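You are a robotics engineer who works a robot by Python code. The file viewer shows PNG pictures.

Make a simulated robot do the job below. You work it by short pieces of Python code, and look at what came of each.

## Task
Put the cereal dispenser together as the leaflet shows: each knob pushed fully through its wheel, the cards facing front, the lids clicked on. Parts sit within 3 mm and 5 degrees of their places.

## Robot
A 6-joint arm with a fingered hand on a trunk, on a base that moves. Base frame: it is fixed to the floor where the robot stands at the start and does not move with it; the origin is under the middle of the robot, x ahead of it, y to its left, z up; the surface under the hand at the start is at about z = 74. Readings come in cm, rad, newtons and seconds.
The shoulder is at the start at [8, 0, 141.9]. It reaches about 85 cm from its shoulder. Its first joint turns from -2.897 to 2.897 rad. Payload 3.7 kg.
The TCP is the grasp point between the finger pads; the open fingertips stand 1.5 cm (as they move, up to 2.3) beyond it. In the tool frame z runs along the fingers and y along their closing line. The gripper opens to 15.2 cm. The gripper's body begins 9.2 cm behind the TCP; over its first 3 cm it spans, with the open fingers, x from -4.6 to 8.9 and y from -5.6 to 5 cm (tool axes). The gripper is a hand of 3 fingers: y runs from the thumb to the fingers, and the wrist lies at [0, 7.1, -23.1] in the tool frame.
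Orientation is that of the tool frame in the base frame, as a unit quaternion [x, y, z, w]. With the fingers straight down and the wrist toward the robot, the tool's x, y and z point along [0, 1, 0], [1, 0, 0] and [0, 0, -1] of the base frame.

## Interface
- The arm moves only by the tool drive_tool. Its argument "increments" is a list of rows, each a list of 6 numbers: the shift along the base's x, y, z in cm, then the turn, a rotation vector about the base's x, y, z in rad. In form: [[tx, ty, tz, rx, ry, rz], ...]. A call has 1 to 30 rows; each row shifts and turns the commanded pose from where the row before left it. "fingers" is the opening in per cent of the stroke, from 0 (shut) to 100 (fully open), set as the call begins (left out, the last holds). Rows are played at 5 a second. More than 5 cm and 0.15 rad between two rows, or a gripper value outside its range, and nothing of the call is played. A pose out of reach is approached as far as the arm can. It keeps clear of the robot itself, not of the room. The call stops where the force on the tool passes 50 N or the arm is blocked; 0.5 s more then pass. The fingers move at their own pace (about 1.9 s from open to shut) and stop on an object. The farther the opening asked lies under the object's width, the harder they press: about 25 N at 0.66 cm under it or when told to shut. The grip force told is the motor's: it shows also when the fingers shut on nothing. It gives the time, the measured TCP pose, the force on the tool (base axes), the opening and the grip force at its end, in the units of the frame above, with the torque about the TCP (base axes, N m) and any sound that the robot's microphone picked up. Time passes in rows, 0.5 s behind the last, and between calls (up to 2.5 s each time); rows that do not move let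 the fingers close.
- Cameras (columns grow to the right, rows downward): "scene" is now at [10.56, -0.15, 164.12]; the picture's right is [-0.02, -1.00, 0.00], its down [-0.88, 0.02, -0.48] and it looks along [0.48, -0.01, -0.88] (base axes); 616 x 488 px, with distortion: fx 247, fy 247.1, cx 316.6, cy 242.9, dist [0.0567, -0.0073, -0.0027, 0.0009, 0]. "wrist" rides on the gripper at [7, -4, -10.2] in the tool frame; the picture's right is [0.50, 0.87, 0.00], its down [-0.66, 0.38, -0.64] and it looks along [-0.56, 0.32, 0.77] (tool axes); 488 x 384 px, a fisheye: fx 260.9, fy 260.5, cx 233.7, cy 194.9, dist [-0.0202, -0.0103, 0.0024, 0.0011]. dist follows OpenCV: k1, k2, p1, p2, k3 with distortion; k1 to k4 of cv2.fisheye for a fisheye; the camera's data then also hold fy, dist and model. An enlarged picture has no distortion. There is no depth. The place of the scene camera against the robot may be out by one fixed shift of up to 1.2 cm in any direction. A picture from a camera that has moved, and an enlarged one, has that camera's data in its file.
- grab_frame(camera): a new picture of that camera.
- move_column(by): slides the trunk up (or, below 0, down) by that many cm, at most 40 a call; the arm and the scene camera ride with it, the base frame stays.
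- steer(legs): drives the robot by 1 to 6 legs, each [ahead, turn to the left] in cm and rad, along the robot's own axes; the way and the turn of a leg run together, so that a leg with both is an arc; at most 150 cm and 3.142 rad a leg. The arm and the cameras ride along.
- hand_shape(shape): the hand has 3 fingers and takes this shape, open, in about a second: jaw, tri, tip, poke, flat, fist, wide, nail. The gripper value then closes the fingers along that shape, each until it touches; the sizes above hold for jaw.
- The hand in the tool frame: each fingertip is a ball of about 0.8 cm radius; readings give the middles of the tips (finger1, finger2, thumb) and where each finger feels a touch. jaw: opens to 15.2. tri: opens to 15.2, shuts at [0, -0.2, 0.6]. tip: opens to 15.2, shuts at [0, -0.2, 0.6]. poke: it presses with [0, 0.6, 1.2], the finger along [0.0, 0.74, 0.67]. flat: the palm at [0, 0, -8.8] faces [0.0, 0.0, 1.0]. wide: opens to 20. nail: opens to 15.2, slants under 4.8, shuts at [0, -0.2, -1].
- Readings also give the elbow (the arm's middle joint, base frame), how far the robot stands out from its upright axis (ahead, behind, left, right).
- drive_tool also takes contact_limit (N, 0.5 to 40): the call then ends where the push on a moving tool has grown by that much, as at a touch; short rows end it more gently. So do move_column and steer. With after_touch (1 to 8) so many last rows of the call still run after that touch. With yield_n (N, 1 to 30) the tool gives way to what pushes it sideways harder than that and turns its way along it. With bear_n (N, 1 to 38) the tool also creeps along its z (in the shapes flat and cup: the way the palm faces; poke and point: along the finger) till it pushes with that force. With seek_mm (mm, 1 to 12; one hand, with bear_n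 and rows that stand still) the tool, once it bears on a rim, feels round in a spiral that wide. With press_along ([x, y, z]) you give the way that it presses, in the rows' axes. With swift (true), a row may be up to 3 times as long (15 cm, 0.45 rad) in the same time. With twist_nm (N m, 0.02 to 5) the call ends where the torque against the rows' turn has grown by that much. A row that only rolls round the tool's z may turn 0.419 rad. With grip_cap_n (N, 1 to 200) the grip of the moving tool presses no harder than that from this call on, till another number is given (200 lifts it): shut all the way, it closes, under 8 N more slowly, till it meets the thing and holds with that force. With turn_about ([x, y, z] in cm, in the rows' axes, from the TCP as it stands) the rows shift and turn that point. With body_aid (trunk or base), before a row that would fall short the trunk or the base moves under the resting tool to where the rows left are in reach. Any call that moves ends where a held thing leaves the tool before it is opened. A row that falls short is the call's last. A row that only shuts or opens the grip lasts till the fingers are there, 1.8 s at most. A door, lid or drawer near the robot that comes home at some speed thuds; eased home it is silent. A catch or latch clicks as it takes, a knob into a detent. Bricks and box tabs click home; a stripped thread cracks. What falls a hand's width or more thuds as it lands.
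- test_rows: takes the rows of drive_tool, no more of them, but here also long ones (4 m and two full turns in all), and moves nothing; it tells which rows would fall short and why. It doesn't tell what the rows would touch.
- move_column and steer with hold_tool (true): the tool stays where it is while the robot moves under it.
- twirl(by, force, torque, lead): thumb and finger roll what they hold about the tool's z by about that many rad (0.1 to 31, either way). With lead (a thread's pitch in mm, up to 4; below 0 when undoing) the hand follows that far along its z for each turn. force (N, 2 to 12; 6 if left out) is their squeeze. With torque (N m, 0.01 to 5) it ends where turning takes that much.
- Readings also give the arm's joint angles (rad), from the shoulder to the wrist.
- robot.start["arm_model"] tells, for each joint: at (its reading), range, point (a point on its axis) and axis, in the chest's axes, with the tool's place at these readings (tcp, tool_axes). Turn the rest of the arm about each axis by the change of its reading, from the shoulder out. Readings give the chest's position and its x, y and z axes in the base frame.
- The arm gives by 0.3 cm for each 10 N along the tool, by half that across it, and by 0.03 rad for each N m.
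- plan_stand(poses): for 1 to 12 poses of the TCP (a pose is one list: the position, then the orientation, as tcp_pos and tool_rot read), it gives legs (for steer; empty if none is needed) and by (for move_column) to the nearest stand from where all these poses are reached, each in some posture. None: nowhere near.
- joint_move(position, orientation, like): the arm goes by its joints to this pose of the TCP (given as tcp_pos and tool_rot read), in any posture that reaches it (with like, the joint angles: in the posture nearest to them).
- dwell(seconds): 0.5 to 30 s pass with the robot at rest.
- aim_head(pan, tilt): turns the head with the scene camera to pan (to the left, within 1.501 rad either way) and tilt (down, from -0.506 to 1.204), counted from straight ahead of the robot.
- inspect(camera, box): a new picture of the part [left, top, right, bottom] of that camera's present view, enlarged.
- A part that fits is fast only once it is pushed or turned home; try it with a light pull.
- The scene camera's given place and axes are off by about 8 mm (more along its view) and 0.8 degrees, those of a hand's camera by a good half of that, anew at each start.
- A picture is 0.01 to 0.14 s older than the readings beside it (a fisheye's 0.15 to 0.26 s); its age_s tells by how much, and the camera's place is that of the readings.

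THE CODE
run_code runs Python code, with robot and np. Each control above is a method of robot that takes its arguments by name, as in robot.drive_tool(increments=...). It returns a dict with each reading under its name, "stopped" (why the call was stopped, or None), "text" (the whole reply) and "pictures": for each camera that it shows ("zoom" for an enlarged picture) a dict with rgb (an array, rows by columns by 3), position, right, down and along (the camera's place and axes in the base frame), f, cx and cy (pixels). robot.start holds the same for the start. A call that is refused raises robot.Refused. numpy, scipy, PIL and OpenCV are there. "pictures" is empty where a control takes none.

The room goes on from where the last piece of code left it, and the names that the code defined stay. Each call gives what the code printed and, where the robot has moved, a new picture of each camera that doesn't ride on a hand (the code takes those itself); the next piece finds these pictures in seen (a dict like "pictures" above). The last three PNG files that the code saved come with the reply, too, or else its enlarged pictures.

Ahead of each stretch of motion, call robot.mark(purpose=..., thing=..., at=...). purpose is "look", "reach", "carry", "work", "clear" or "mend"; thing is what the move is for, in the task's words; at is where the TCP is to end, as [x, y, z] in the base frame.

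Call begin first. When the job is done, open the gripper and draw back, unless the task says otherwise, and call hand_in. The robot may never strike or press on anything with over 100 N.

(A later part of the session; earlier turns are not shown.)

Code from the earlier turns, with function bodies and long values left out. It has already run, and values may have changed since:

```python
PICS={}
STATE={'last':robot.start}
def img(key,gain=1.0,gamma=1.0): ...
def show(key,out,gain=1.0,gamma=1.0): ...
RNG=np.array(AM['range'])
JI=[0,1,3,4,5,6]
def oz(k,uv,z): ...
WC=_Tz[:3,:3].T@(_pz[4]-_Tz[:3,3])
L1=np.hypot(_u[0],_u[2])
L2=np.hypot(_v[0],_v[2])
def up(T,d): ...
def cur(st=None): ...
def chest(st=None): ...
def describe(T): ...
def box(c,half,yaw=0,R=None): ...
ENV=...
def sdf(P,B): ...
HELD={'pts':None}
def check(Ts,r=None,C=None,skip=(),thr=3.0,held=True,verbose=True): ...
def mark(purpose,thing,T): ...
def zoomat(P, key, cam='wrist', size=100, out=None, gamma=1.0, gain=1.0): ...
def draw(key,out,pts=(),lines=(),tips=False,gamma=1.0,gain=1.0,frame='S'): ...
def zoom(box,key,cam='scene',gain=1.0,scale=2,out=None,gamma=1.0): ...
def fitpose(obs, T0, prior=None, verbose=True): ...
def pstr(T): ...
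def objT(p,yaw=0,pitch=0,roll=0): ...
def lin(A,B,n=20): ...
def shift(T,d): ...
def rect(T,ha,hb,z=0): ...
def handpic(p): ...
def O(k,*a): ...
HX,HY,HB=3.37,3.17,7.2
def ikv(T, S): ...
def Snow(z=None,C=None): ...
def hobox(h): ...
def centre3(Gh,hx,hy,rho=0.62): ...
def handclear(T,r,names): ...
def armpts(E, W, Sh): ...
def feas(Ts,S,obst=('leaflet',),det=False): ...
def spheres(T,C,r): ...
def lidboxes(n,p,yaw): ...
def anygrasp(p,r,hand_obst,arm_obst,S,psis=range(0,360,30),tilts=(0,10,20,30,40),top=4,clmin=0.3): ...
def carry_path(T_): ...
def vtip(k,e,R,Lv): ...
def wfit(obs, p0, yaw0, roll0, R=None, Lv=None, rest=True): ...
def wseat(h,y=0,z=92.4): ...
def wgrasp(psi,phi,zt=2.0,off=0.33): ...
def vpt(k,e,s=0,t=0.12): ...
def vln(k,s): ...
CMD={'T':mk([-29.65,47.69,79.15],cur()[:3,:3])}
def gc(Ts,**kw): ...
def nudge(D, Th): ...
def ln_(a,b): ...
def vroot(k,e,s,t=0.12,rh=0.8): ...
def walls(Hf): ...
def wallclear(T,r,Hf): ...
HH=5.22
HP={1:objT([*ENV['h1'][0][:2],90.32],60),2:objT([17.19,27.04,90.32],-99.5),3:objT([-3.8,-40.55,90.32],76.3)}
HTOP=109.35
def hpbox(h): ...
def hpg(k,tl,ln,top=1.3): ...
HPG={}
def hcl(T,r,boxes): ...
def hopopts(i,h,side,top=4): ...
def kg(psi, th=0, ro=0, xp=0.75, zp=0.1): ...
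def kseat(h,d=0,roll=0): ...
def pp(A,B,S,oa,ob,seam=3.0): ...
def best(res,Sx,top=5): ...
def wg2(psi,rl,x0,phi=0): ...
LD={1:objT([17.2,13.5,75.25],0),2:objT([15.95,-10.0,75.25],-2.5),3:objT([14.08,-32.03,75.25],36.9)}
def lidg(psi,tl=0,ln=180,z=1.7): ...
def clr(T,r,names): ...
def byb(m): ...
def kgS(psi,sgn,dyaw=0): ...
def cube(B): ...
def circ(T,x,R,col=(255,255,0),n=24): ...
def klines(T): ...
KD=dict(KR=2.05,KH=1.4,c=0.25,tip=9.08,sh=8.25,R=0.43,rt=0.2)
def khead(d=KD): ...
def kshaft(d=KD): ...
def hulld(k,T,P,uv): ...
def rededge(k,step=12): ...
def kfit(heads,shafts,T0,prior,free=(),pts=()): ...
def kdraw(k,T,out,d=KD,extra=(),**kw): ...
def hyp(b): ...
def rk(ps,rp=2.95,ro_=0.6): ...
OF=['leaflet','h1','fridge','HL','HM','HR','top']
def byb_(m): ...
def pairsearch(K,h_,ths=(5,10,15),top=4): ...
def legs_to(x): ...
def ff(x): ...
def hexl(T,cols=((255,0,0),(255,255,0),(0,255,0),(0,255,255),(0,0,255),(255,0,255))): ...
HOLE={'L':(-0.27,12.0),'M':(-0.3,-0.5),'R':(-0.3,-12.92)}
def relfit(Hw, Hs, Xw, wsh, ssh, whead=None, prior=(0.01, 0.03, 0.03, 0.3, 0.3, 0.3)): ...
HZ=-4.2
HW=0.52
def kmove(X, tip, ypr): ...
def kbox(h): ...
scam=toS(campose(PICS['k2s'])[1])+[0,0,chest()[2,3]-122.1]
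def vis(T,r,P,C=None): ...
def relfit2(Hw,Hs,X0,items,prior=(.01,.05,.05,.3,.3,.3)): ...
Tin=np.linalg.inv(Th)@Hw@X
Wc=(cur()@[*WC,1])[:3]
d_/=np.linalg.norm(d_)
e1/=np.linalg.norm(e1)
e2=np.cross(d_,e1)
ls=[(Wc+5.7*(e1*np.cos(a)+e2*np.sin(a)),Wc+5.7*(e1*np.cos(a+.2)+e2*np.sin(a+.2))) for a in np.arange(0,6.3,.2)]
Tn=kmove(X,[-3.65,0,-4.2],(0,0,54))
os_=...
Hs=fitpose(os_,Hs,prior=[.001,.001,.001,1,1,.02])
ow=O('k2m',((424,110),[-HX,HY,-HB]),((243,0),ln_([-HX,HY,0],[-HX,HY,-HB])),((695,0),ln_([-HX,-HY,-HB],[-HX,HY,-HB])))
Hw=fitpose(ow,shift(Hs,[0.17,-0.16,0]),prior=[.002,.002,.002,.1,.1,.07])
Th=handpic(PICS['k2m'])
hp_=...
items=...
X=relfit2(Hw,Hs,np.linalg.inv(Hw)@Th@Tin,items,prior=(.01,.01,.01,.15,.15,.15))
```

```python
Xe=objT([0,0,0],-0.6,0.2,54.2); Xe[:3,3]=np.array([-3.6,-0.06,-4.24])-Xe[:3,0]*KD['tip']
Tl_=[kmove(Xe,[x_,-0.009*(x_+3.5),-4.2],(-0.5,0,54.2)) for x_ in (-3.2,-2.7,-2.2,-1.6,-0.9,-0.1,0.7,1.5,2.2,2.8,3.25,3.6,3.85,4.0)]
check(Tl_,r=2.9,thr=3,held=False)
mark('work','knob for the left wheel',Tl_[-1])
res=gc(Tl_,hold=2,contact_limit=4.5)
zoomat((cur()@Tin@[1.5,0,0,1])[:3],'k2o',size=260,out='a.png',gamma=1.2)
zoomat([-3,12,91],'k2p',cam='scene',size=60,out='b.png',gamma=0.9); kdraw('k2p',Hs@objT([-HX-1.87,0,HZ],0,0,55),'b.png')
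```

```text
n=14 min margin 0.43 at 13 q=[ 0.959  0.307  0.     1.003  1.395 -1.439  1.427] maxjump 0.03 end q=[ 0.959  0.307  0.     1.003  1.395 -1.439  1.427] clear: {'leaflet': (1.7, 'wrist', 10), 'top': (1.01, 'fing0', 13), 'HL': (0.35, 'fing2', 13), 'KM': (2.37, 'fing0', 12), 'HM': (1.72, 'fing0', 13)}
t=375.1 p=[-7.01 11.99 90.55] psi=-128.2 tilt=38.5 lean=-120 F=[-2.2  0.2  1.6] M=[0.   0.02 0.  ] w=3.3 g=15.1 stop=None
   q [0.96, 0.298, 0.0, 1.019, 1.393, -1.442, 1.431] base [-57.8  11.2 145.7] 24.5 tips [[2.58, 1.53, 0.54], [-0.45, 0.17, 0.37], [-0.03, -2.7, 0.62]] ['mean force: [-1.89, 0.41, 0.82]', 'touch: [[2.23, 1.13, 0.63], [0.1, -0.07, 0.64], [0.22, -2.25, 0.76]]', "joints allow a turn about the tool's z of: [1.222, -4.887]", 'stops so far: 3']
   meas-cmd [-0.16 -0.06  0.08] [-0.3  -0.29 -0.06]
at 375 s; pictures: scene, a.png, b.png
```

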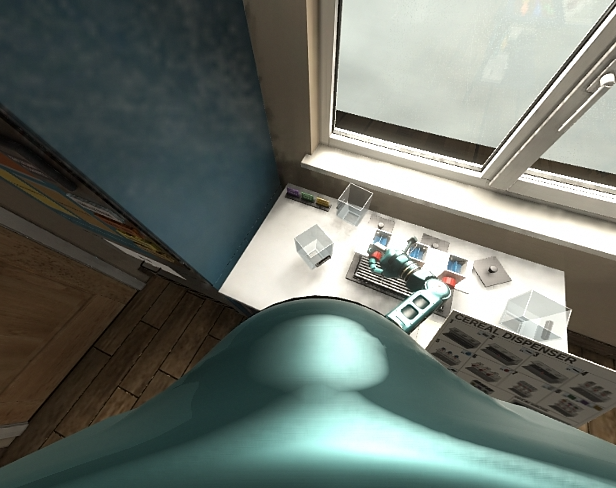

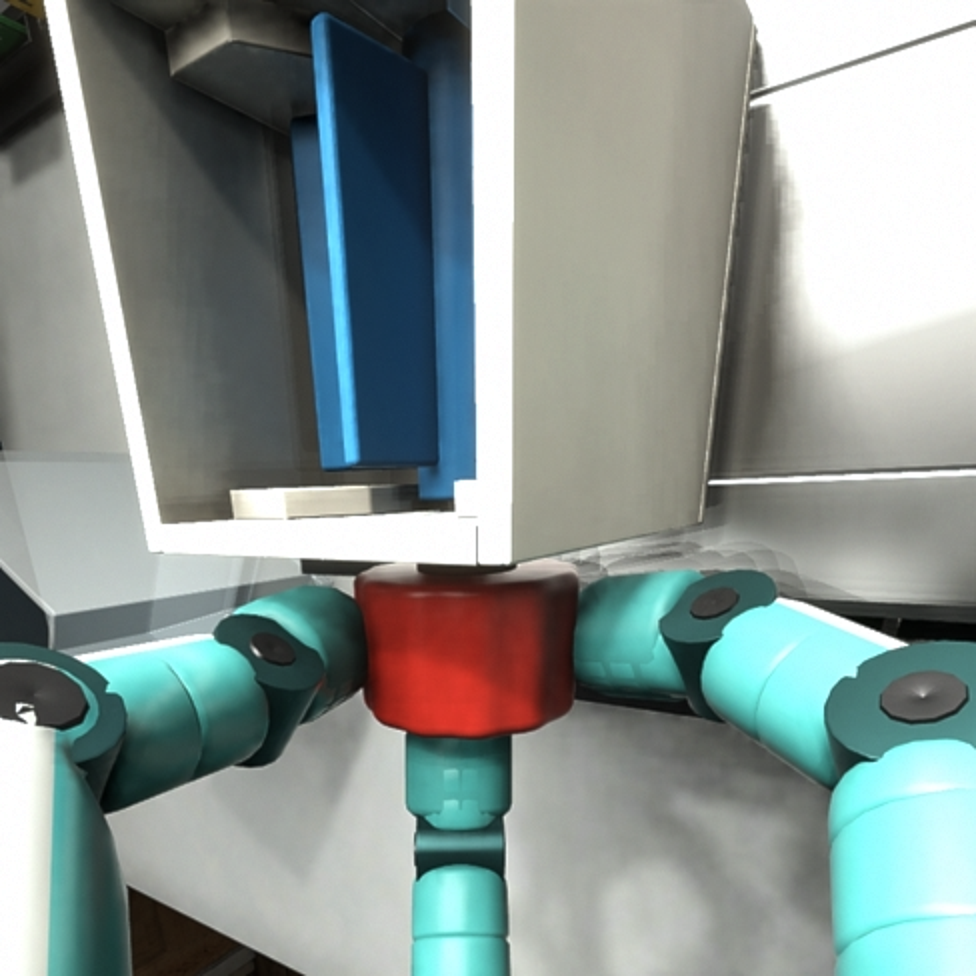

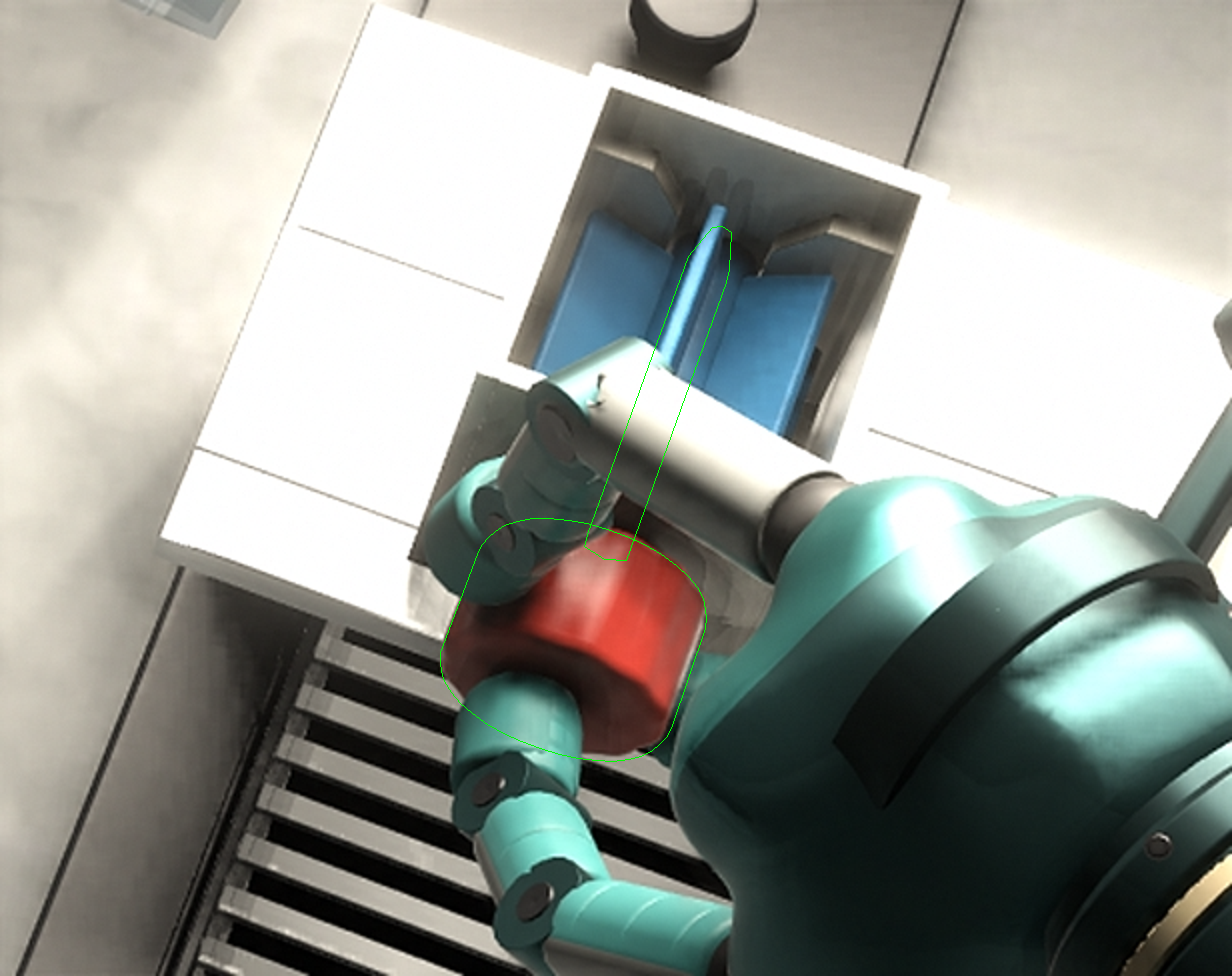

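```python
HELD['pts']=None; ENV['KL']=kbox('L')
HP_=HP
def hoplines(T):
    t=rect(T,HH,HH); b=rect(T,HH,HH,-11.5); n=rect(T,2.9,2.7,-15.04); n2=rect(T,2.9,2.7,-16.24)
    hold_=cube(box((T@[-HH-0.5,0,-8.5,1])[:3],[0.5,3.36,0.8],R=T[:3,:3]))
    return t+b+n+n2+[(t[i][0],b[i][0]) for i in range(4)]+[(b[i][0],n[i][0]) for i in range(4)]+hold_
zoomat([-7.9,34.5,83],'h1a',cam='scene',size=70,out='a.png',gamma=1.3)
draw('h1a','b.png',lines=hoplines(HP[1]),gamma=1.3)
draw('k2m','c.png',lines=hoplines(HP[1]),gamma=1.3)
```

```text
at 375 s; pictures: a.png, b.png, c.png
```

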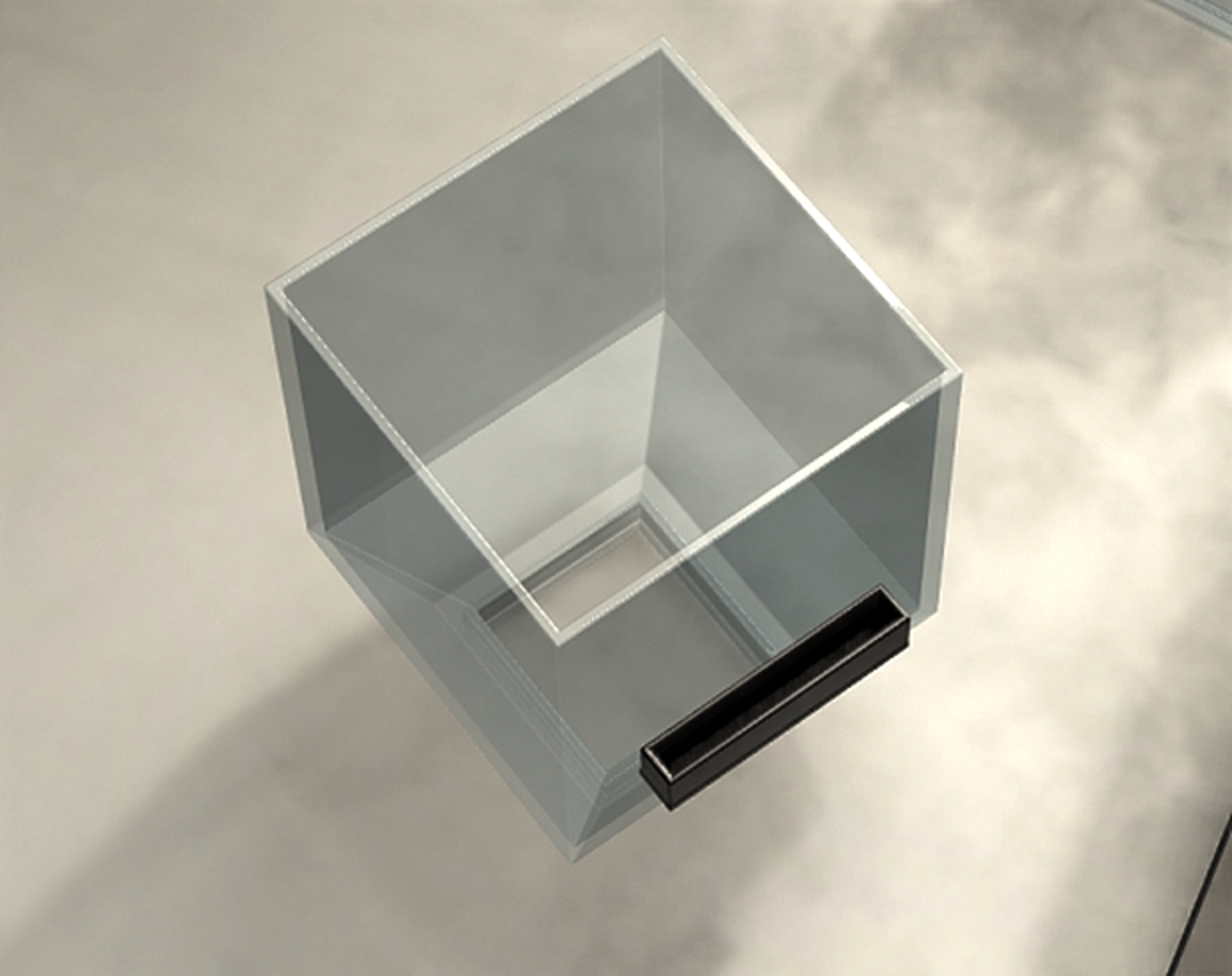

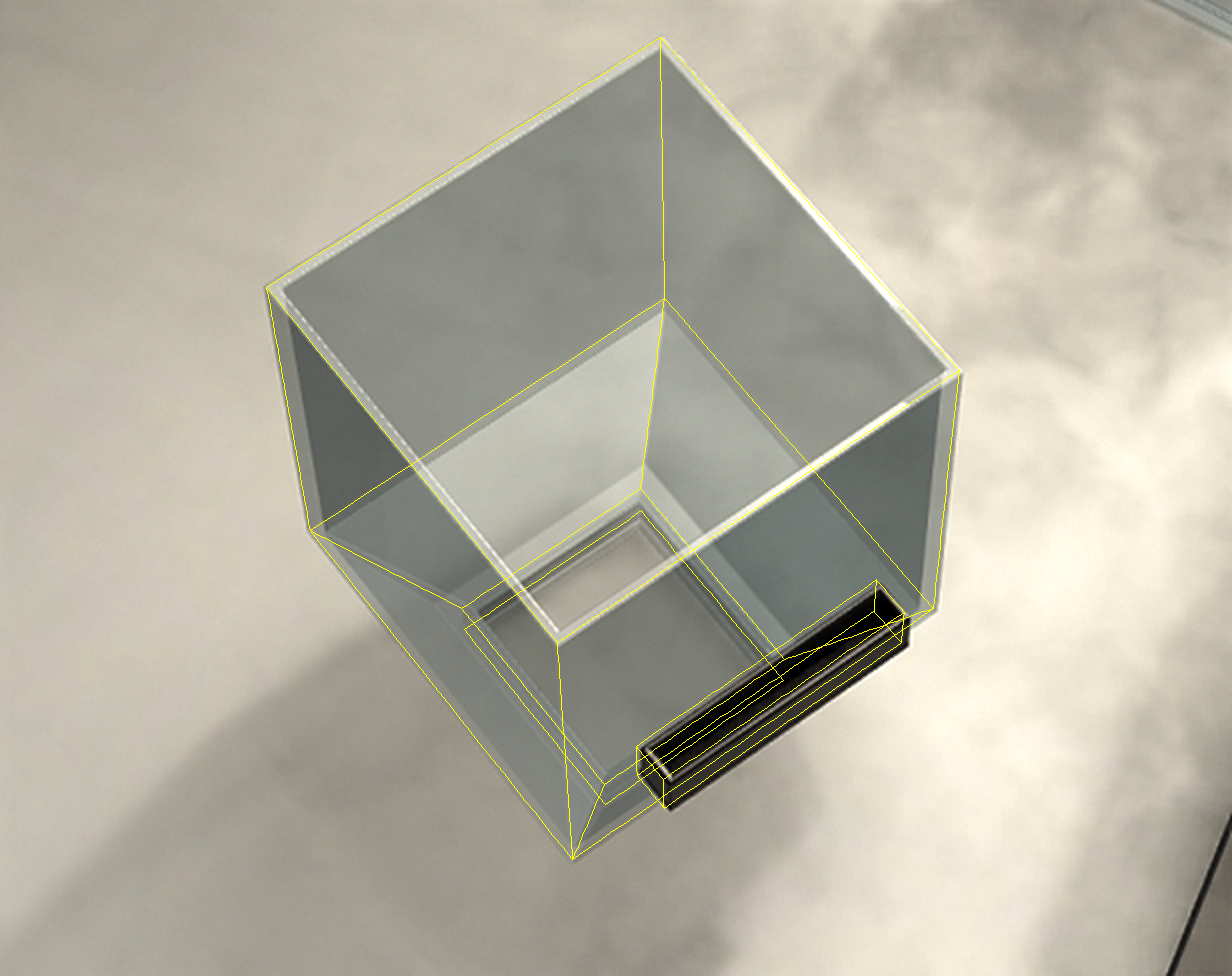

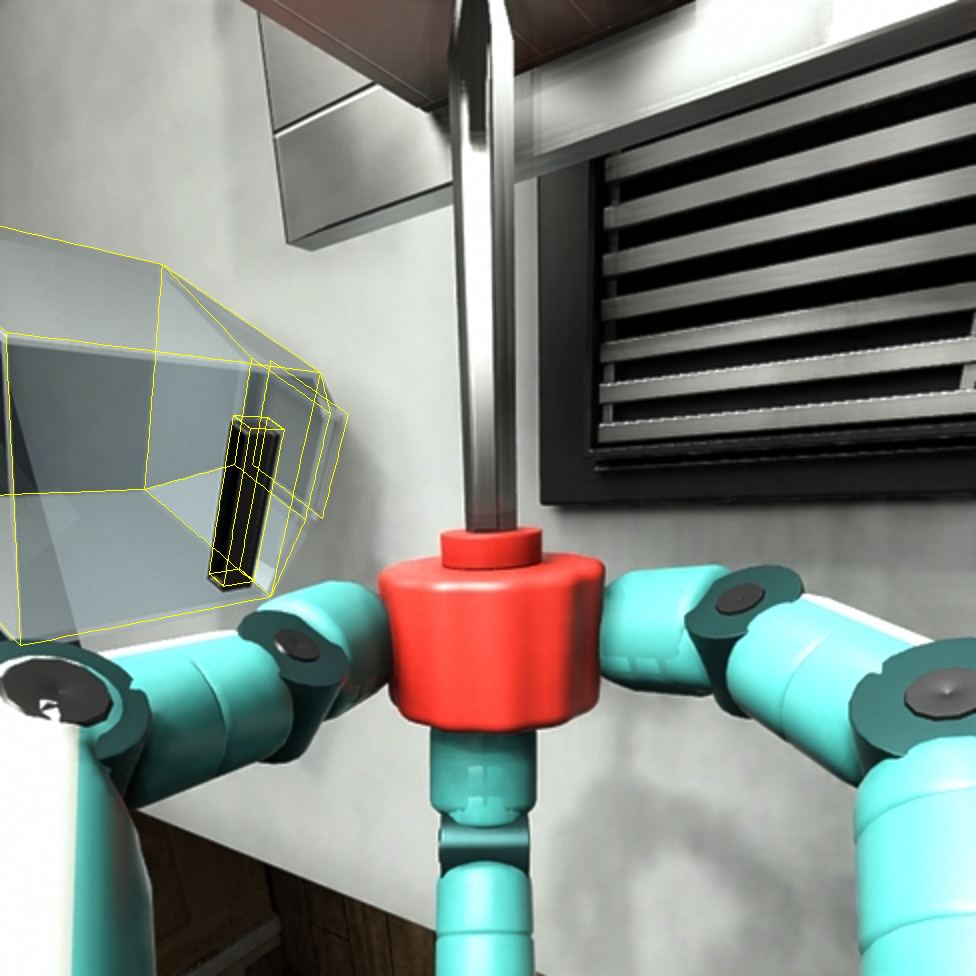

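```python
import inspect as _i
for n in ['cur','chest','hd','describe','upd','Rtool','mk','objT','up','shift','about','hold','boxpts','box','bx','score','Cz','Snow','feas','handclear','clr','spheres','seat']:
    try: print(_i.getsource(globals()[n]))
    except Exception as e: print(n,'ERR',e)
```

```text
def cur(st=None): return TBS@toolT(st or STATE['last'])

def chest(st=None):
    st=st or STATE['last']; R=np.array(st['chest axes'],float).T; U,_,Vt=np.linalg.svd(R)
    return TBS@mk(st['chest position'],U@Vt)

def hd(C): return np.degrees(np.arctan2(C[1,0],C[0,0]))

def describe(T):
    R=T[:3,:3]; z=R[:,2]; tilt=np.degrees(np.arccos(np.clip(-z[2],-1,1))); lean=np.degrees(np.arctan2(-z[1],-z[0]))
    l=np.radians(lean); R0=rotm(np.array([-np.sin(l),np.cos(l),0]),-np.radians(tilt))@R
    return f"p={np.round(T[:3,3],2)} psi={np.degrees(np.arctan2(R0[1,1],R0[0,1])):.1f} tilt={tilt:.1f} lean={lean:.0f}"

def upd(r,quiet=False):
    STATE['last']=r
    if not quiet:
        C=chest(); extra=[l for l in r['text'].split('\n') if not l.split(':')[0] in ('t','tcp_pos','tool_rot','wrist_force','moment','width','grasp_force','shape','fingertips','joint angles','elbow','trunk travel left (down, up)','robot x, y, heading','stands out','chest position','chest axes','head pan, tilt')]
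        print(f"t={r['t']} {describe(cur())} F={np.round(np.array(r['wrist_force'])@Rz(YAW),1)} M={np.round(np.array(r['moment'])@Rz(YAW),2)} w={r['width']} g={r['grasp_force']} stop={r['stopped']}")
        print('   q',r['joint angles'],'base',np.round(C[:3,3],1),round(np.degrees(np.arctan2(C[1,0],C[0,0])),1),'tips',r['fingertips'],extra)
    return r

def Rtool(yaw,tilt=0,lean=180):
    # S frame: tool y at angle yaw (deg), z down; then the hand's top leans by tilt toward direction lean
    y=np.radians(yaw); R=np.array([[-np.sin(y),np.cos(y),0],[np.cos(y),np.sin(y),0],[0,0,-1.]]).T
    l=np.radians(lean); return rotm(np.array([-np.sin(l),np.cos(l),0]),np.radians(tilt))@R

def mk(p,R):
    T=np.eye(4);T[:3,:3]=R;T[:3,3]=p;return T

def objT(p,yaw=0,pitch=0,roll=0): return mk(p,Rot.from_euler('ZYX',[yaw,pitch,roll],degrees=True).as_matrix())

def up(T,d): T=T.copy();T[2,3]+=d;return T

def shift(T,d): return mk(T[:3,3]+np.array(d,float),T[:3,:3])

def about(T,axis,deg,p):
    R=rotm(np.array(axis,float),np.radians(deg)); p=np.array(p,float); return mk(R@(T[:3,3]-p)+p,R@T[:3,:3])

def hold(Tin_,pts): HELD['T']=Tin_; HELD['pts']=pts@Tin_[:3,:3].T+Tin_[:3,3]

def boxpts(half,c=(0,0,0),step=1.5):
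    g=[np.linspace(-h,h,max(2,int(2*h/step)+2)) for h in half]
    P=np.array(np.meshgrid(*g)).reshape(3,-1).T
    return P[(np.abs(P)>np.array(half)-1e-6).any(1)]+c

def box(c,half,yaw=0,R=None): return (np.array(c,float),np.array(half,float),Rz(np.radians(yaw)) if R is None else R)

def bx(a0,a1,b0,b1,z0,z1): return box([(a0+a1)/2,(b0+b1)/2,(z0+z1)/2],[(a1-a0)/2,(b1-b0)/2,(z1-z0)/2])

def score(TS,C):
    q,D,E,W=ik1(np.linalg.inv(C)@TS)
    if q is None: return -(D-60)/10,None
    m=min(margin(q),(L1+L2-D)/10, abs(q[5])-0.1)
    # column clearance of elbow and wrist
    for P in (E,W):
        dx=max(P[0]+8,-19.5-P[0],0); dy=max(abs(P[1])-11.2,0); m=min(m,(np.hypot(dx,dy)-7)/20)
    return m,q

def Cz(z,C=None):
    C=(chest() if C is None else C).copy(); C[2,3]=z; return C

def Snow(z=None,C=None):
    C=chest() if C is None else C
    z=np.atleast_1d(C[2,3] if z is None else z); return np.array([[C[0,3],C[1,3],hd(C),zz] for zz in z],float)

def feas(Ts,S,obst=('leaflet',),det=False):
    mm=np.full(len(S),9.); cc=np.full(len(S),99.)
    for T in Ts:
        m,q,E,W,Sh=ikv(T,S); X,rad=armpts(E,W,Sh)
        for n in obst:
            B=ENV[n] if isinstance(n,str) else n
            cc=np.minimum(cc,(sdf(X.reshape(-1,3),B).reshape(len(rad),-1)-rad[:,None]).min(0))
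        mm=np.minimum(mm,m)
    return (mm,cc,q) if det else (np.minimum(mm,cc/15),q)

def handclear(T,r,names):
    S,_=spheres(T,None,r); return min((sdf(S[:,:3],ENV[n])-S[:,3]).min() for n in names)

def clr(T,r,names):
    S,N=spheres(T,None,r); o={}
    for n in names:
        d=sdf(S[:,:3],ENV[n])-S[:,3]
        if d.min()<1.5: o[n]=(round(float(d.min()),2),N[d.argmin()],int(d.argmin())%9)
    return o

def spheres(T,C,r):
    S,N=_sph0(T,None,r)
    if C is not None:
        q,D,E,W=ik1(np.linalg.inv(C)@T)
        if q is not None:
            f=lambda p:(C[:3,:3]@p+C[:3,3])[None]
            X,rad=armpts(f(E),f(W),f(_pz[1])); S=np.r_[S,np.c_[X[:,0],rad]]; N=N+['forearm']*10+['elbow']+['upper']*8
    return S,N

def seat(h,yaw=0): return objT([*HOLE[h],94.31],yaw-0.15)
at 375 s; pictures: none, as the robot has not moved
```

```python
for k,v in ENV.items(): print(k,np.round(v[0],1),np.round(v[1],1),round(np.degrees(np.arctan2(v[2][1,0],v[2][0,0])),1))
print(OF, RNG, JI, L1,L2)
print(HP, LD)
print(STATE['last']['text'])
print(list(HPG.keys()))
show('s0','scene')
```

```text
table [-5.4  3.3 72.5] [30.8 60.7  1.5] 0.0
base [-1.8 -0.5 74.7] [ 9.6 20.   0.7] 0.0
top [ 1.3 -0.4 86.7] [ 6.2 20.   0.4] 0.0
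back [ 5.3 -0.4 80.2] [ 2.3 20.   6.1] 0.0
fridge [ -0.5 106.  100. ] [ 35.5  34.  100. ] 0.0
sill [ 36.5 -31.   86. ] [ 8.5 89.   2. ] 0.0
wall [ 39.5  10.  100. ] [  5.5 130.  100. ] 0.0
leaflet [-25.8 -32.6  87.4] [ 0.3 21.2 15.4] 0.0
leaffoot [-23.7 -32.   74.3] [ 9.5 21.3  0.3] 0.0
h1 [-7.9 34.5 82.2] [5.2 5.2 8.1] 60.0
h2 [17.2 27.  82.2] [5.2 5.2 8.1] 80.7
h3 [ -3.7 -40.5  82.2] [5.2 5.2 8.1] -103.7
cards [19.6 49.8 76.5] [ 2.1 11.8  2.3] 0.0
l1 [17.2 13.5 74.7] [5.4 5.4 0.6] 0.0
l2 [15.9 -9.9 74.7] [5.4 5.4 0.6] 0.0
l3 [ 14.1 -32.   74.7] [5.4 5.4 0.6] 36.9
prop [-21.  -20.   83.9] [ 3.   0.3 10.7] -0.0
trayF [-9.8 -0.4 76.2] [ 0.2 17.   1.2] 0.0
trayB [ 1.  -0.4 76.2] [ 0.1 17.   1.2] 0.0
trayL [-4.4 16.5 76.2] [5.5 0.2 1.2] 0.0
trayR [ -4.4 -17.2  76.2] [5.5 0.1 1.2] 0.0
tabL [-4.4  5.8 77.7] [1.5 0.2 0.9] 0.0
tabR [-4.4 -6.7 77.7] [1.5 0.2 0.9] 0.0
grille [-4.4 -0.4 76.2] [ 5.2 16.6  0.7] 0.0
HM [-0.3 -0.3 90.7] [3.4 3.2 3.6] 0.0
HL [-0.3 12.  90.7] [3.4 3.2 3.6] 0.0
l1k [17.2 13.5 76.4] [1.1 1.1 1.2] 0.0
l2k [15.9 -9.9 76.4] [1.1 1.1 1.2] 0.0
l3k [ 14.1 -32.   76.4] [1.1 1.1 1.2] 0.0
HR [ -0.3 -12.9  90.7] [3.4 3.2 3.6] 0.0
cord [ 30.  -97.5 149. ] [ 2.   4.5 51. ] 0.0
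wall2 [  38. -169.  100.] [  7.  81. 100.] 0.0
chair [ -35.  -152.5   47.5] [25.  22.5 47.5] 0.0
prop2 [-21.  -45.2  83.9] [ 3.   0.3 10.7] -0.0
KR [ -5.5 -12.9  90.2] [1.4 1.9 1.9] 0.0
KM [-5.5 -0.5 90.2] [1.4 1.9 1.9] 0.0
KL [-5.5 12.  90.2] [1.4 1.9 1.9] 0.0
['leaflet', 'h1', 'fridge', 'HL', 'HM', 'HR', 'top'] [[-2.862  2.862]
 [-1.152  2.164]
 [ 0.     0.   ]
 [ 0.035  2.566]
 [-2.862  2.862]
 [-2.007  0.96 ]
 [-3.002  3.002]] [0, 1, 3, 4, 5, 6] 34.30099247383295 26.409932397871113
{1: array([[ 0.5  , -0.866,  0.   , -7.872],
       [ 0.866,  0.5  ,  0.   , 34.502],
       [ 0.   ,  0.   ,  1.   , 90.32 ],
       [ 0.   ,  0.   ,  0.   ,  1.   ]]), 2: array([[-0.165,  0.986,  0.   , 17.19 ],
       [-0.986, -0.165, -0.   , 27.04 ],
       [-0.   ,  0.   ,  1.   , 90.32 ],
       [ 0.   ,  0.   ,  0.   ,  1.   ]]), 3: array([[  0.237,  -0.972,   0.   ,  -3.8  ],
       [  0.972,   0.237,   0.   , -40.55 ],
       [  0.   ,   0.   ,   1.   ,  90.32 ],
       [  0.   ,   0.   ,   0.   ,   1.   ]])} {1: array([[ 1.  ,  0.  ,  0.  , 17.2 ],
       [ 0.  ,  1.  ,  0.  , 13.5 ],
       [ 0.  ,  0.  ,  1.  , 75.25],
       [ 0.  ,  0.  ,  0.  ,  1.  ]]), 2: array([[  0.999,   0.044,   0.   ,  15.95 ],
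       [ -0.044,   0.999,  -0.   , -10.   ],
       [ -0.   ,   0.   ,   1.   ,  75.25 ],
       [  0.   ,   0.   ,   0.   ,   1.   ]]), 3: array([[  0.8 ,  -0.6 ,   0.  ,  14.08],
       [  0.6 ,   0.8 ,   0.  , -32.03],
       [  0.  ,   0.  ,   1.  ,  75.25],
       [  0.  ,   0.  ,   0.  ,   1.  ]])}
t: 375.1
tcp_pos: [59.27, 7.51, 90.55]
tool_rot: [0.837, -0.437, 0.11, -0.311]
wrist_force: [-2.1, 0.8, 1.6]
mean force: [-1.89, 0.41, 0.82]
moment: [0.01, 0.02, 0.0]
width: 3.3
grasp_force: 15.1
shape: wide
fingertips: [[2.58, 1.53, 0.54], [-0.45, 0.17, 0.37], [-0.03, -2.7, 0.62]]
touch: [[2.23, 1.13, 0.63], [0.1, -0.07, 0.64], [0.22, -2.25, 0.76]]
joint angles: [0.96, 0.298, 0.0, 1.019, 1.393, -1.442, 1.431]
elbow: [27.56, 12.59, 114.25]
joints allow a turn about the tool's z of: [1.222, -4.887]
trunk travel left (down, up): [-81.8, 2.2]
robot x, y, heading: [10.8, 21.14, 0.133]
stands out: [50.1, 26.8, 30.4, 36.3]
chest position: [10.48, 21.55, 145.72]
chest axes: [[0.9914, 0.1311, 0.0004], [-0.1311, 0.9914, -0.0001], [-0.0004, 0.0, 1.0]]
head pan, tilt: [-0.024, 1.073]
stops so far: 3
[(0, 0, 0), (0, 10, 0), (0, 10, 30), (0, 10, 60), (0, 10, 90), (0, 10, 120), (0, 10, 150), (0, 10, 180), (0, 10, 210), (0, 10, 240), (0, 10, 270), (0, 10, 300), (0, 10, 330), (0, 20, 150), (0, 20, 180), (0, 20, 210), (0, 30, 180), (1, 0, 0), (1, 10, 0), (1, 10, 30), (1, 10, 60), (1, 10, 90), (1, 10, 120), (1, 10, 150), (1, 10, 180), (1, 10, 210), (1, 10, 240), (1, 10, 270), (1, 10, 300), (1, 10, 330), (1, 20, 60), (1, 20, 90), (1, 20, 120), (1, 30, 90), (2, 0, 0), (2, 10, 0), (2, 10, 30), (2, 10, 60), (2, 10, 90), (2, 10, 120), (2, 10, 150), (2, 10, 180), (2, 10, 210), (2, 10, 240), (2, 10, 270), (2, 10, 300), (2, 10, 330), (2, 20, 0), (2, 20, 30), (2, 20, 330), (2, 30, 0), (3, 0, 0), (3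, 10, 0), (3, 10, 30), (3, 10, 60), (3, 10, 90), (3, 10, 120), (3, 10, 150), (3, 10, 180), (3, 10, 210), (3, 10, 240), (3, 10, 270), (3, 10, 300), (3, 10, 330), (3, 20, 240), (3, 20, 270), (3, 20, 300), (3, 30, 270), (4, 0, 0), (4, 10, 0), (4, 10, 30), (4, 10, 60), (4, 10, 90), (4, 10, 120), (4, 10, 150), (4, 10, 180), (4, 10, 210), (4, 10, 240), (4, 10, 270), (4, 10, 300), (4, 10, 330), (4, 20, 150), (4, 20, 180), (4, 20, 210), (4, 30, 180), (5, 0, 0), (5, 10, 0), (5, 10, 30), (5, 10, 60), (5, 10, 90), (5, 10, 120), (5, 10, 150), (5, 10, 180), (5, 10, 210), (5, 10, 240), (5, 10, 270), (5, 10, 300), (5, 10, 330), (5, 20, 60), (5, 20, 90), (5, 20, 120), (5, 30, 90), (6, 0, 0), (6, 10, 0), (6, 10, 30), (6, 10, 60), (6, 10, 90), (6, 10, 120), (6, 10, 150), (6, 10, 180), (6, 10, 210), (6, 10, 240), (6, 10, 270), (6, 10, 300), (6, 10, 330), (6, 20, 0), (6, 20, 30), (6, 20, 330), (6, 30, 0), (7, 0, 0), (7, 10, 0), (7, 10, 30), (7, 10, 60), (7, 10, 90), (7, 10, 120), (7, 10, 150), (7, 10, 180), (7, 10, 210), (7, 10, 240), (7, 10, 270), (7, 10, 300), (7, 10, 330), (7, 20, 240), (7, 20, 270), (7, 20, 300), (7, 30, 270), (8, 0, 0), (8, 10, 0), (8, 10, 30), (8, 10, 60), (8, 10, 90), (8, 10, 120), (8, 10, 150), (8, 10, 180), (8, 10, 210), (8, 10, 240), (8, 10, 270), (8, 10, 300), (8, 10, 330), (8, 20, 150), (8, 20, 180), (8, 20, 210), (8, 30, 180), (9, 0, 0), (9, 10, 0), (9, 10, 30), (9, 10, 60), (9, 10, 90), (9, 10, 120), (9, 10, 150), (9, 10, 180), (9, 10, 210), (9, 10, 240), (9, 10, 270), (9, 10, 300), (9, 10, 330), (9, 20, 60), (9, 20, 90), (9, 20, 120), (9, 30, 90), (10, 0, 0), (10, 10, 0), (10, 10, 30), (10, 10, 60), (10, 10, 90), (10, 10, 120), (10, 10, 150), (10, 10, 180), (10, 10, 210), (10, 10, 240), (10, 10, 270), (10, 10, 300), (10, 10, 330), (10, 20, 0), (10, 20, 30), (10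, 20, 330), (10, 30, 0), (11, 0, 0), (11, 10, 0), (11, 10, 30), (11, 10, 60), (11, 10, 90), (11, 10, 120), (11, 10, 150), (11, 10, 180), (11, 10, 210), (11, 10, 240), (11, 10, 270), (11, 10, 300), (11, 10, 330), (11, 20, 240), (11, 20, 270), (11, 20, 300), (11, 30, 270)]
Traceback (most recent call last):
  File "code292", line 6, in <module>
    show('s0','scene')
    ~~~~^^^^^^^^^^^^^^
  File "code6", line 22, in show
    img(key,gain,gamma).save(out)
    ~~~^^^^^^^^^^^^^^^^
  File "code6", line 16, in img
    p=PICS[key]; s=p['scale']
      ~~~~^^^^^
KeyError: 's0'
at 375 s; pictures: none, as the robot has not moved
```

```python
print(list(PICS.keys()))
zoom([0,0,616,488],'s0',out='a.png')
```

```text
['s0a', 's0b', 's0c', 's0d', 's0e', 's0f', 's0g', 'w0a', 'w0b', 'w0c', 'w0d', 'w0e', 'w0f', 's0h', 'w0g', 'w0h', 'w0i', 's0i', 'w0j', 'w0k', 'w0l', 'w0m', 'w0n', 's0j', 'w1a', 'w1b', 'w1c', 'w1d', 'w1e', 'w1f', 's1a', 's1b', 's1c', 's1d', 'w1c2', 'w2d', 'w2e', 'w2a', 'w2b', 'w2c', 's2a', 'w3a', 's3a', 'w3b', 's3b', 'w3c', 's3c', 's3d', 's3e', 's3f', 'w4a', 's4a', 'w4b', 'w4c', 'w5a', 's5a', 'w6a', 'w6b', 'w7a', 'w7b', 's8a', 'w8a', 'w8b', 'w8c', 'w8d', 'w8e', 'w9a', 'w9b', 's9a', 's9b', 'w10a', 'w10b', 's10a', 's10b', 's11a', 's11b', 'w11a', 'w11b', 'w11c', 's12a', 's12b', 'w12d', 'w12e', 's13a', 's13b', 'w13a', 'w13b', 'w13c', 'w14a', 'w14b', 'w14c', 'w14d', 'w14e', 'w15a', 'w15b', 's15a', 'w16a', 'w16b', 'gp1', 'gp2', 'gp3', 'gp4', 'gp5', 'gs1', 'ho1w', 'ho2w', 'ho1s', 'ho2s', 'ho3s', 'ho1g', 'ho1h', 'ho1p', 'ho1ps', 'ho1q', 'ho2g', 'cardsA', 'h2A', 'w12A', 'ho2h', 'ho2i', 'ho2p', 'ho2q', 'floorR', 'floorR2', 'arm1', 'k2A', 'ho3g', 'w3A', 'h3A', 'ho3h', 'ho3i', 'ho3p', 'ho3q', 'w12s', 'w1g', 'w1h', 'w1i', 'w1j', 'w1p', 'k2B', 'k1B', 'w1q', 'w1r', 'w1s', 'w1ss', 'w1t',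 'w1u', 'w1v', 'w1x', 'w1y', 'w2g', 'w2h', 'w2p', 'w2q', 'w2r', 'w2y', 'k2C', 'k1C', 'l2C', 'h1S', 'h2S', 'E0', 'Ew3', 'Ek3', 'Ecards', 'EHR', 'w3d', 'w3e', 'w3f', 'w3g', 'w3h', 'w3i', 'w3j', 'w3k', 'w3l', 'w3m', 'k3a', 'k3b', 'Ek2', 'Ek1', 'k3c', 'k3d', 'Eleaf', 'k3e', 'k3f', 'k3g', 'F1h', 'k3h', 'k3i', 'k3j', 'k3k', 'k3l', 'k3m', 'k3n', 'k3o', 'k3p', 'k3q', 'k3r', 'k3s', 'k1a', 'k3t', 'k1b', 'HMs', 'k1c', 'k1d', 'k1e', 'k1f', 'k1g', 'k1h', 'k1i', 'k1j', 'k1k', 'k2a', 'k2s', 'k2b', 'k2c', 'k2d', 'backs', 'k2e', 'k2f', 'k2g', 'HLs', 'k2h', 'k2i', 'k2j', 'k2k', 'k2l', 'wr1', 'k2m', 'k2n', 'k2o', 'k2p', 'h1a']
at 375 s; pictures: a.png
```

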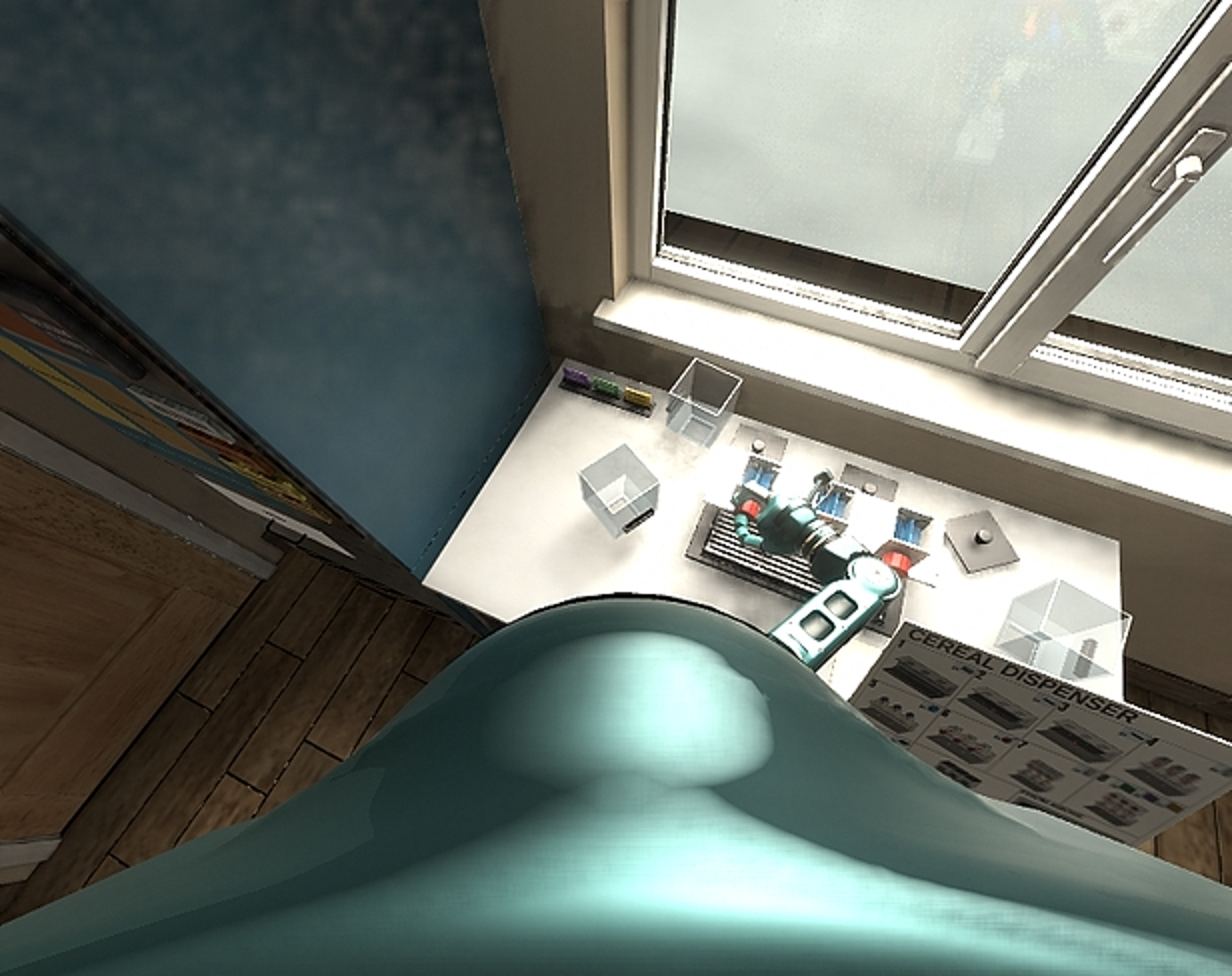

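```python
from PIL import Image, ImageDraw
ks=['s0a', 's0b', 's0c', 's0d', 's0e', 's0f', 's0g', 'w0a', 'w0b', 'w0c', 'w0d', 'w0e', 'w0f', 's0h', 'w0g', 'w0h', 'w0i', 's0i', 'w0j', 'w0k', 'w0l', 'w0m', 'w0n', 's0j']
sheet=Image.new('RGB',(6*260,4*210))
for i,k in enumerate(ks):
    I=img(k).resize((256,205)); ImageDraw.Draw(I).text((3,3),k,fill=(255,0,0)); sheet.paste(I,((i%6)*260,(i//6)*210))
sheet.save('a.png')
```

```text
at 375 s; pictures: a.png
```

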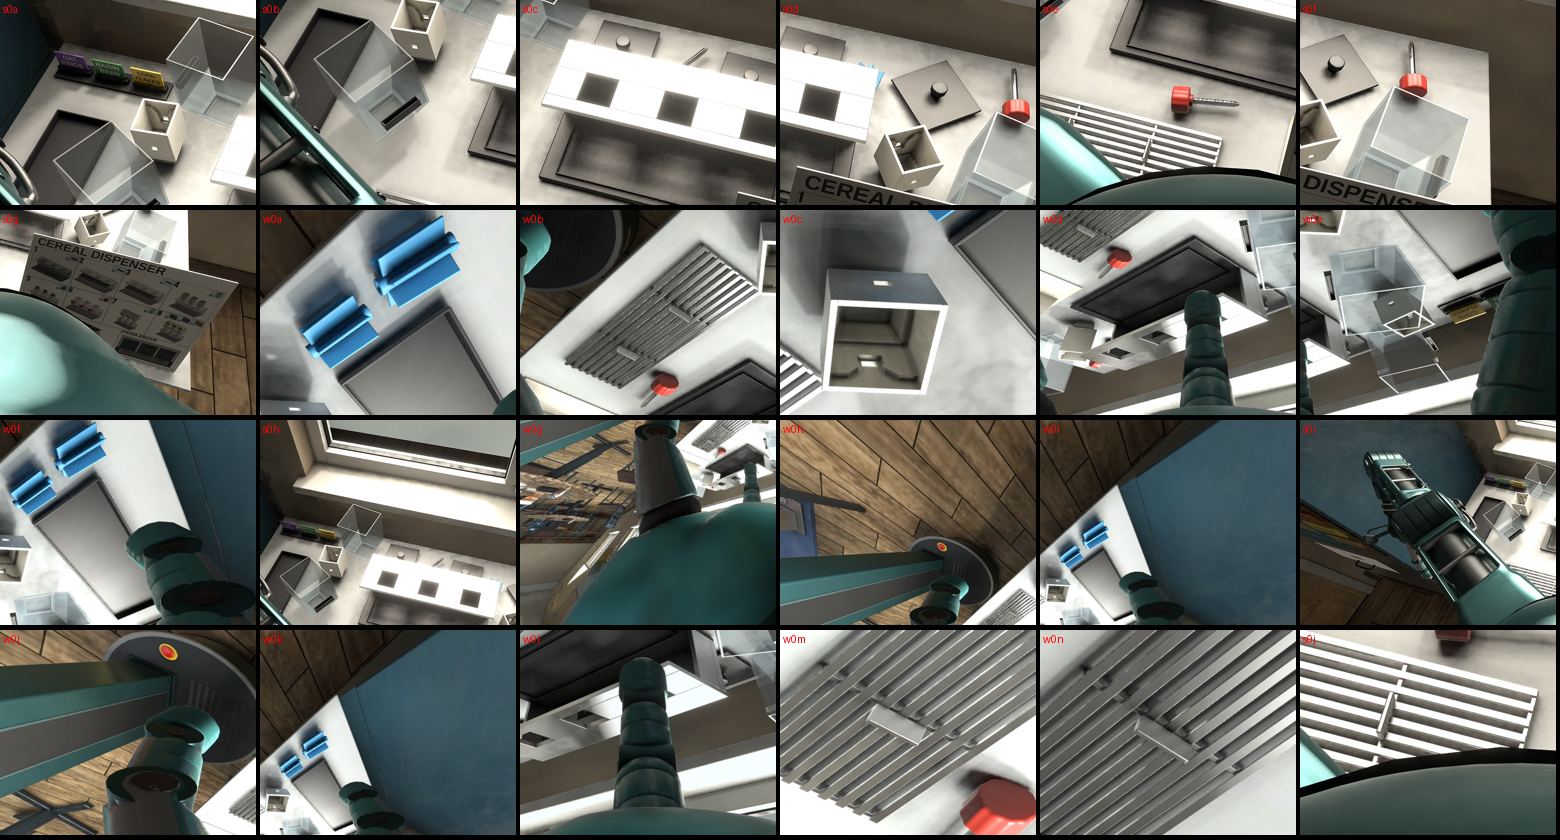

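```python
ks=['w1a', 'w1b', 'w1c', 'w1d', 'w1e', 'w1f', 's1a', 's1b', 's1c', 's1d', 'w1c2', 'w2d', 'w2e', 'w2a', 'w2b', 'w2c', 's2a', 'w3a', 's3a', 'w3b', 's3b', 'w3c', 's3c', 's3d']
sheet=Image.new('RGB',(6*260,4*210))
for i,k in enumerate(ks):
    I=img(k).resize((256,205)); ImageDraw.Draw(I).text((3,3),k,fill=(255,0,0)); sheet.paste(I,((i%6)*260,(i//6)*210))
sheet.save('a.png')
```

```text
at 375 s; pictures: a.png
```

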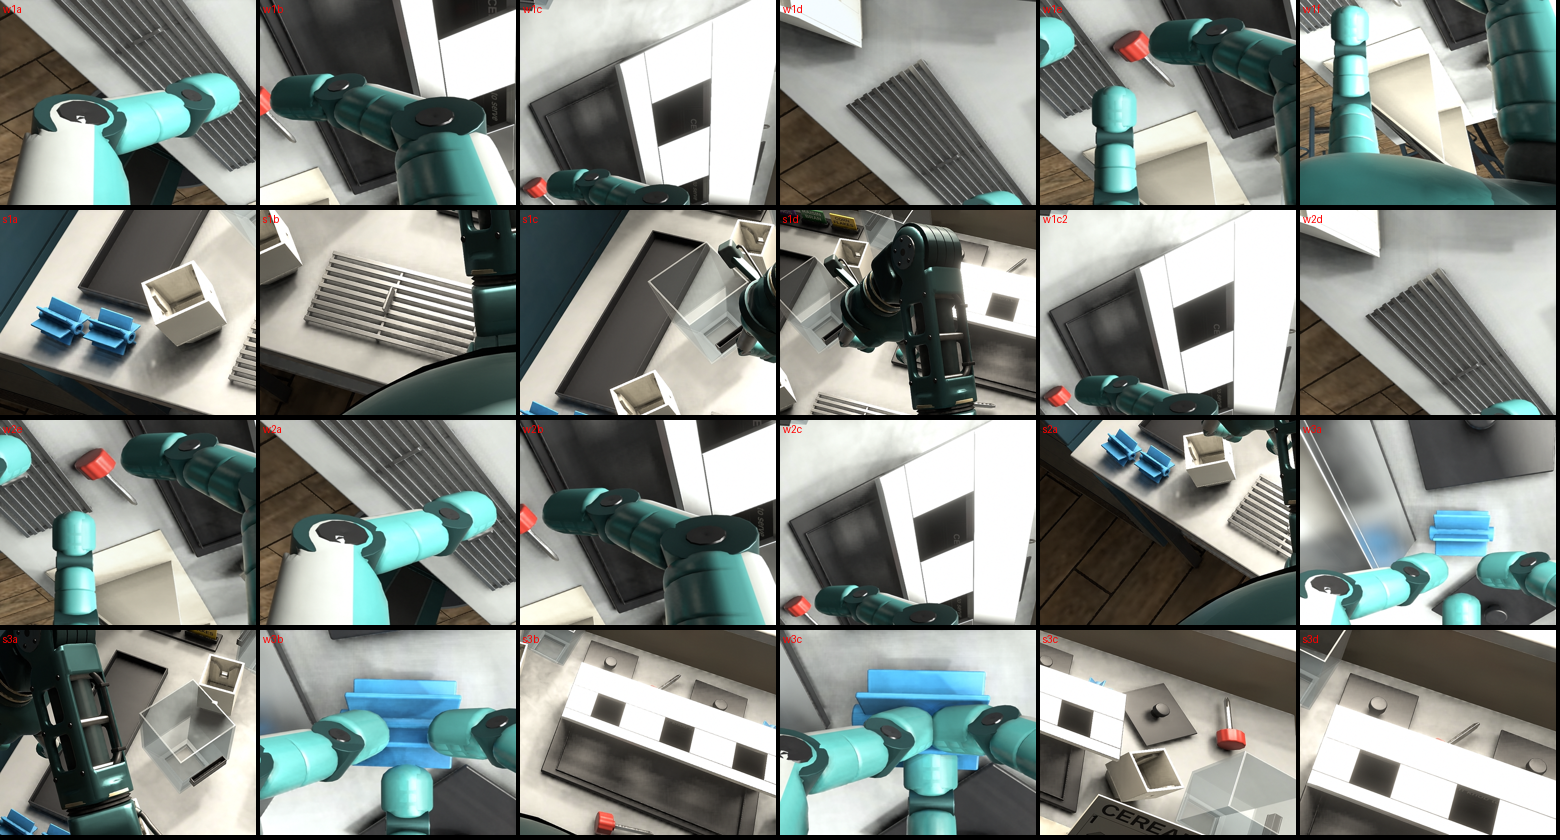

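```python
def hseat(h): return objT([*HOLE[h],HTOP],-0.15)
q0=np.array(STATE['last']['joint angles'])
zs=np.arange(125,148.1,1.0); zs[-1]=147.8
out=[]
for key,(G,rc,cl) in HPG.items():
    if cl<0.0: continue
    Tp=HP[1]@G; Tq=hseat('M')@G
    mp,qp=feas([up(Tp,6),Tp],Snow(zs),obst=['leaflet','HL','HM','HR','top','fridge'])
    mq,qq=feas([up(Tq,3),Tq],Snow(zs),obst=['leaflet','HL','HM','HR','top','fridge'])
    if mp.max()<0.05 or mq.max()<0.05: continue
    m=np.minimum(mp,mq); j=m.argmax()
    dq1=np.abs(qp[j]-q0); dq2=np.abs(qq[j]-qp[j])
    if dq2.max()>3.0: continue
    out.append((round(float(m[j]),2),key,zs[j],round(float(rc),2),round(float(cl),2),np.round(qp[j][JI],2).tolist(),np.round(qq[j][JI],2).tolist(),round(float(dq1.max()),2),round(float(dq2.max()),2),round(float(mp.max()),2),round(float(mq.max()),2)))
for o in sorted(out,reverse=True)[:30]: print(o)
print(HTOP,q0)
```

```text
109.35 [ 0.96   0.298  0.     1.019  1.393 -1.442  1.431]
at 375 s; pictures: none, as the robot has not moved
```

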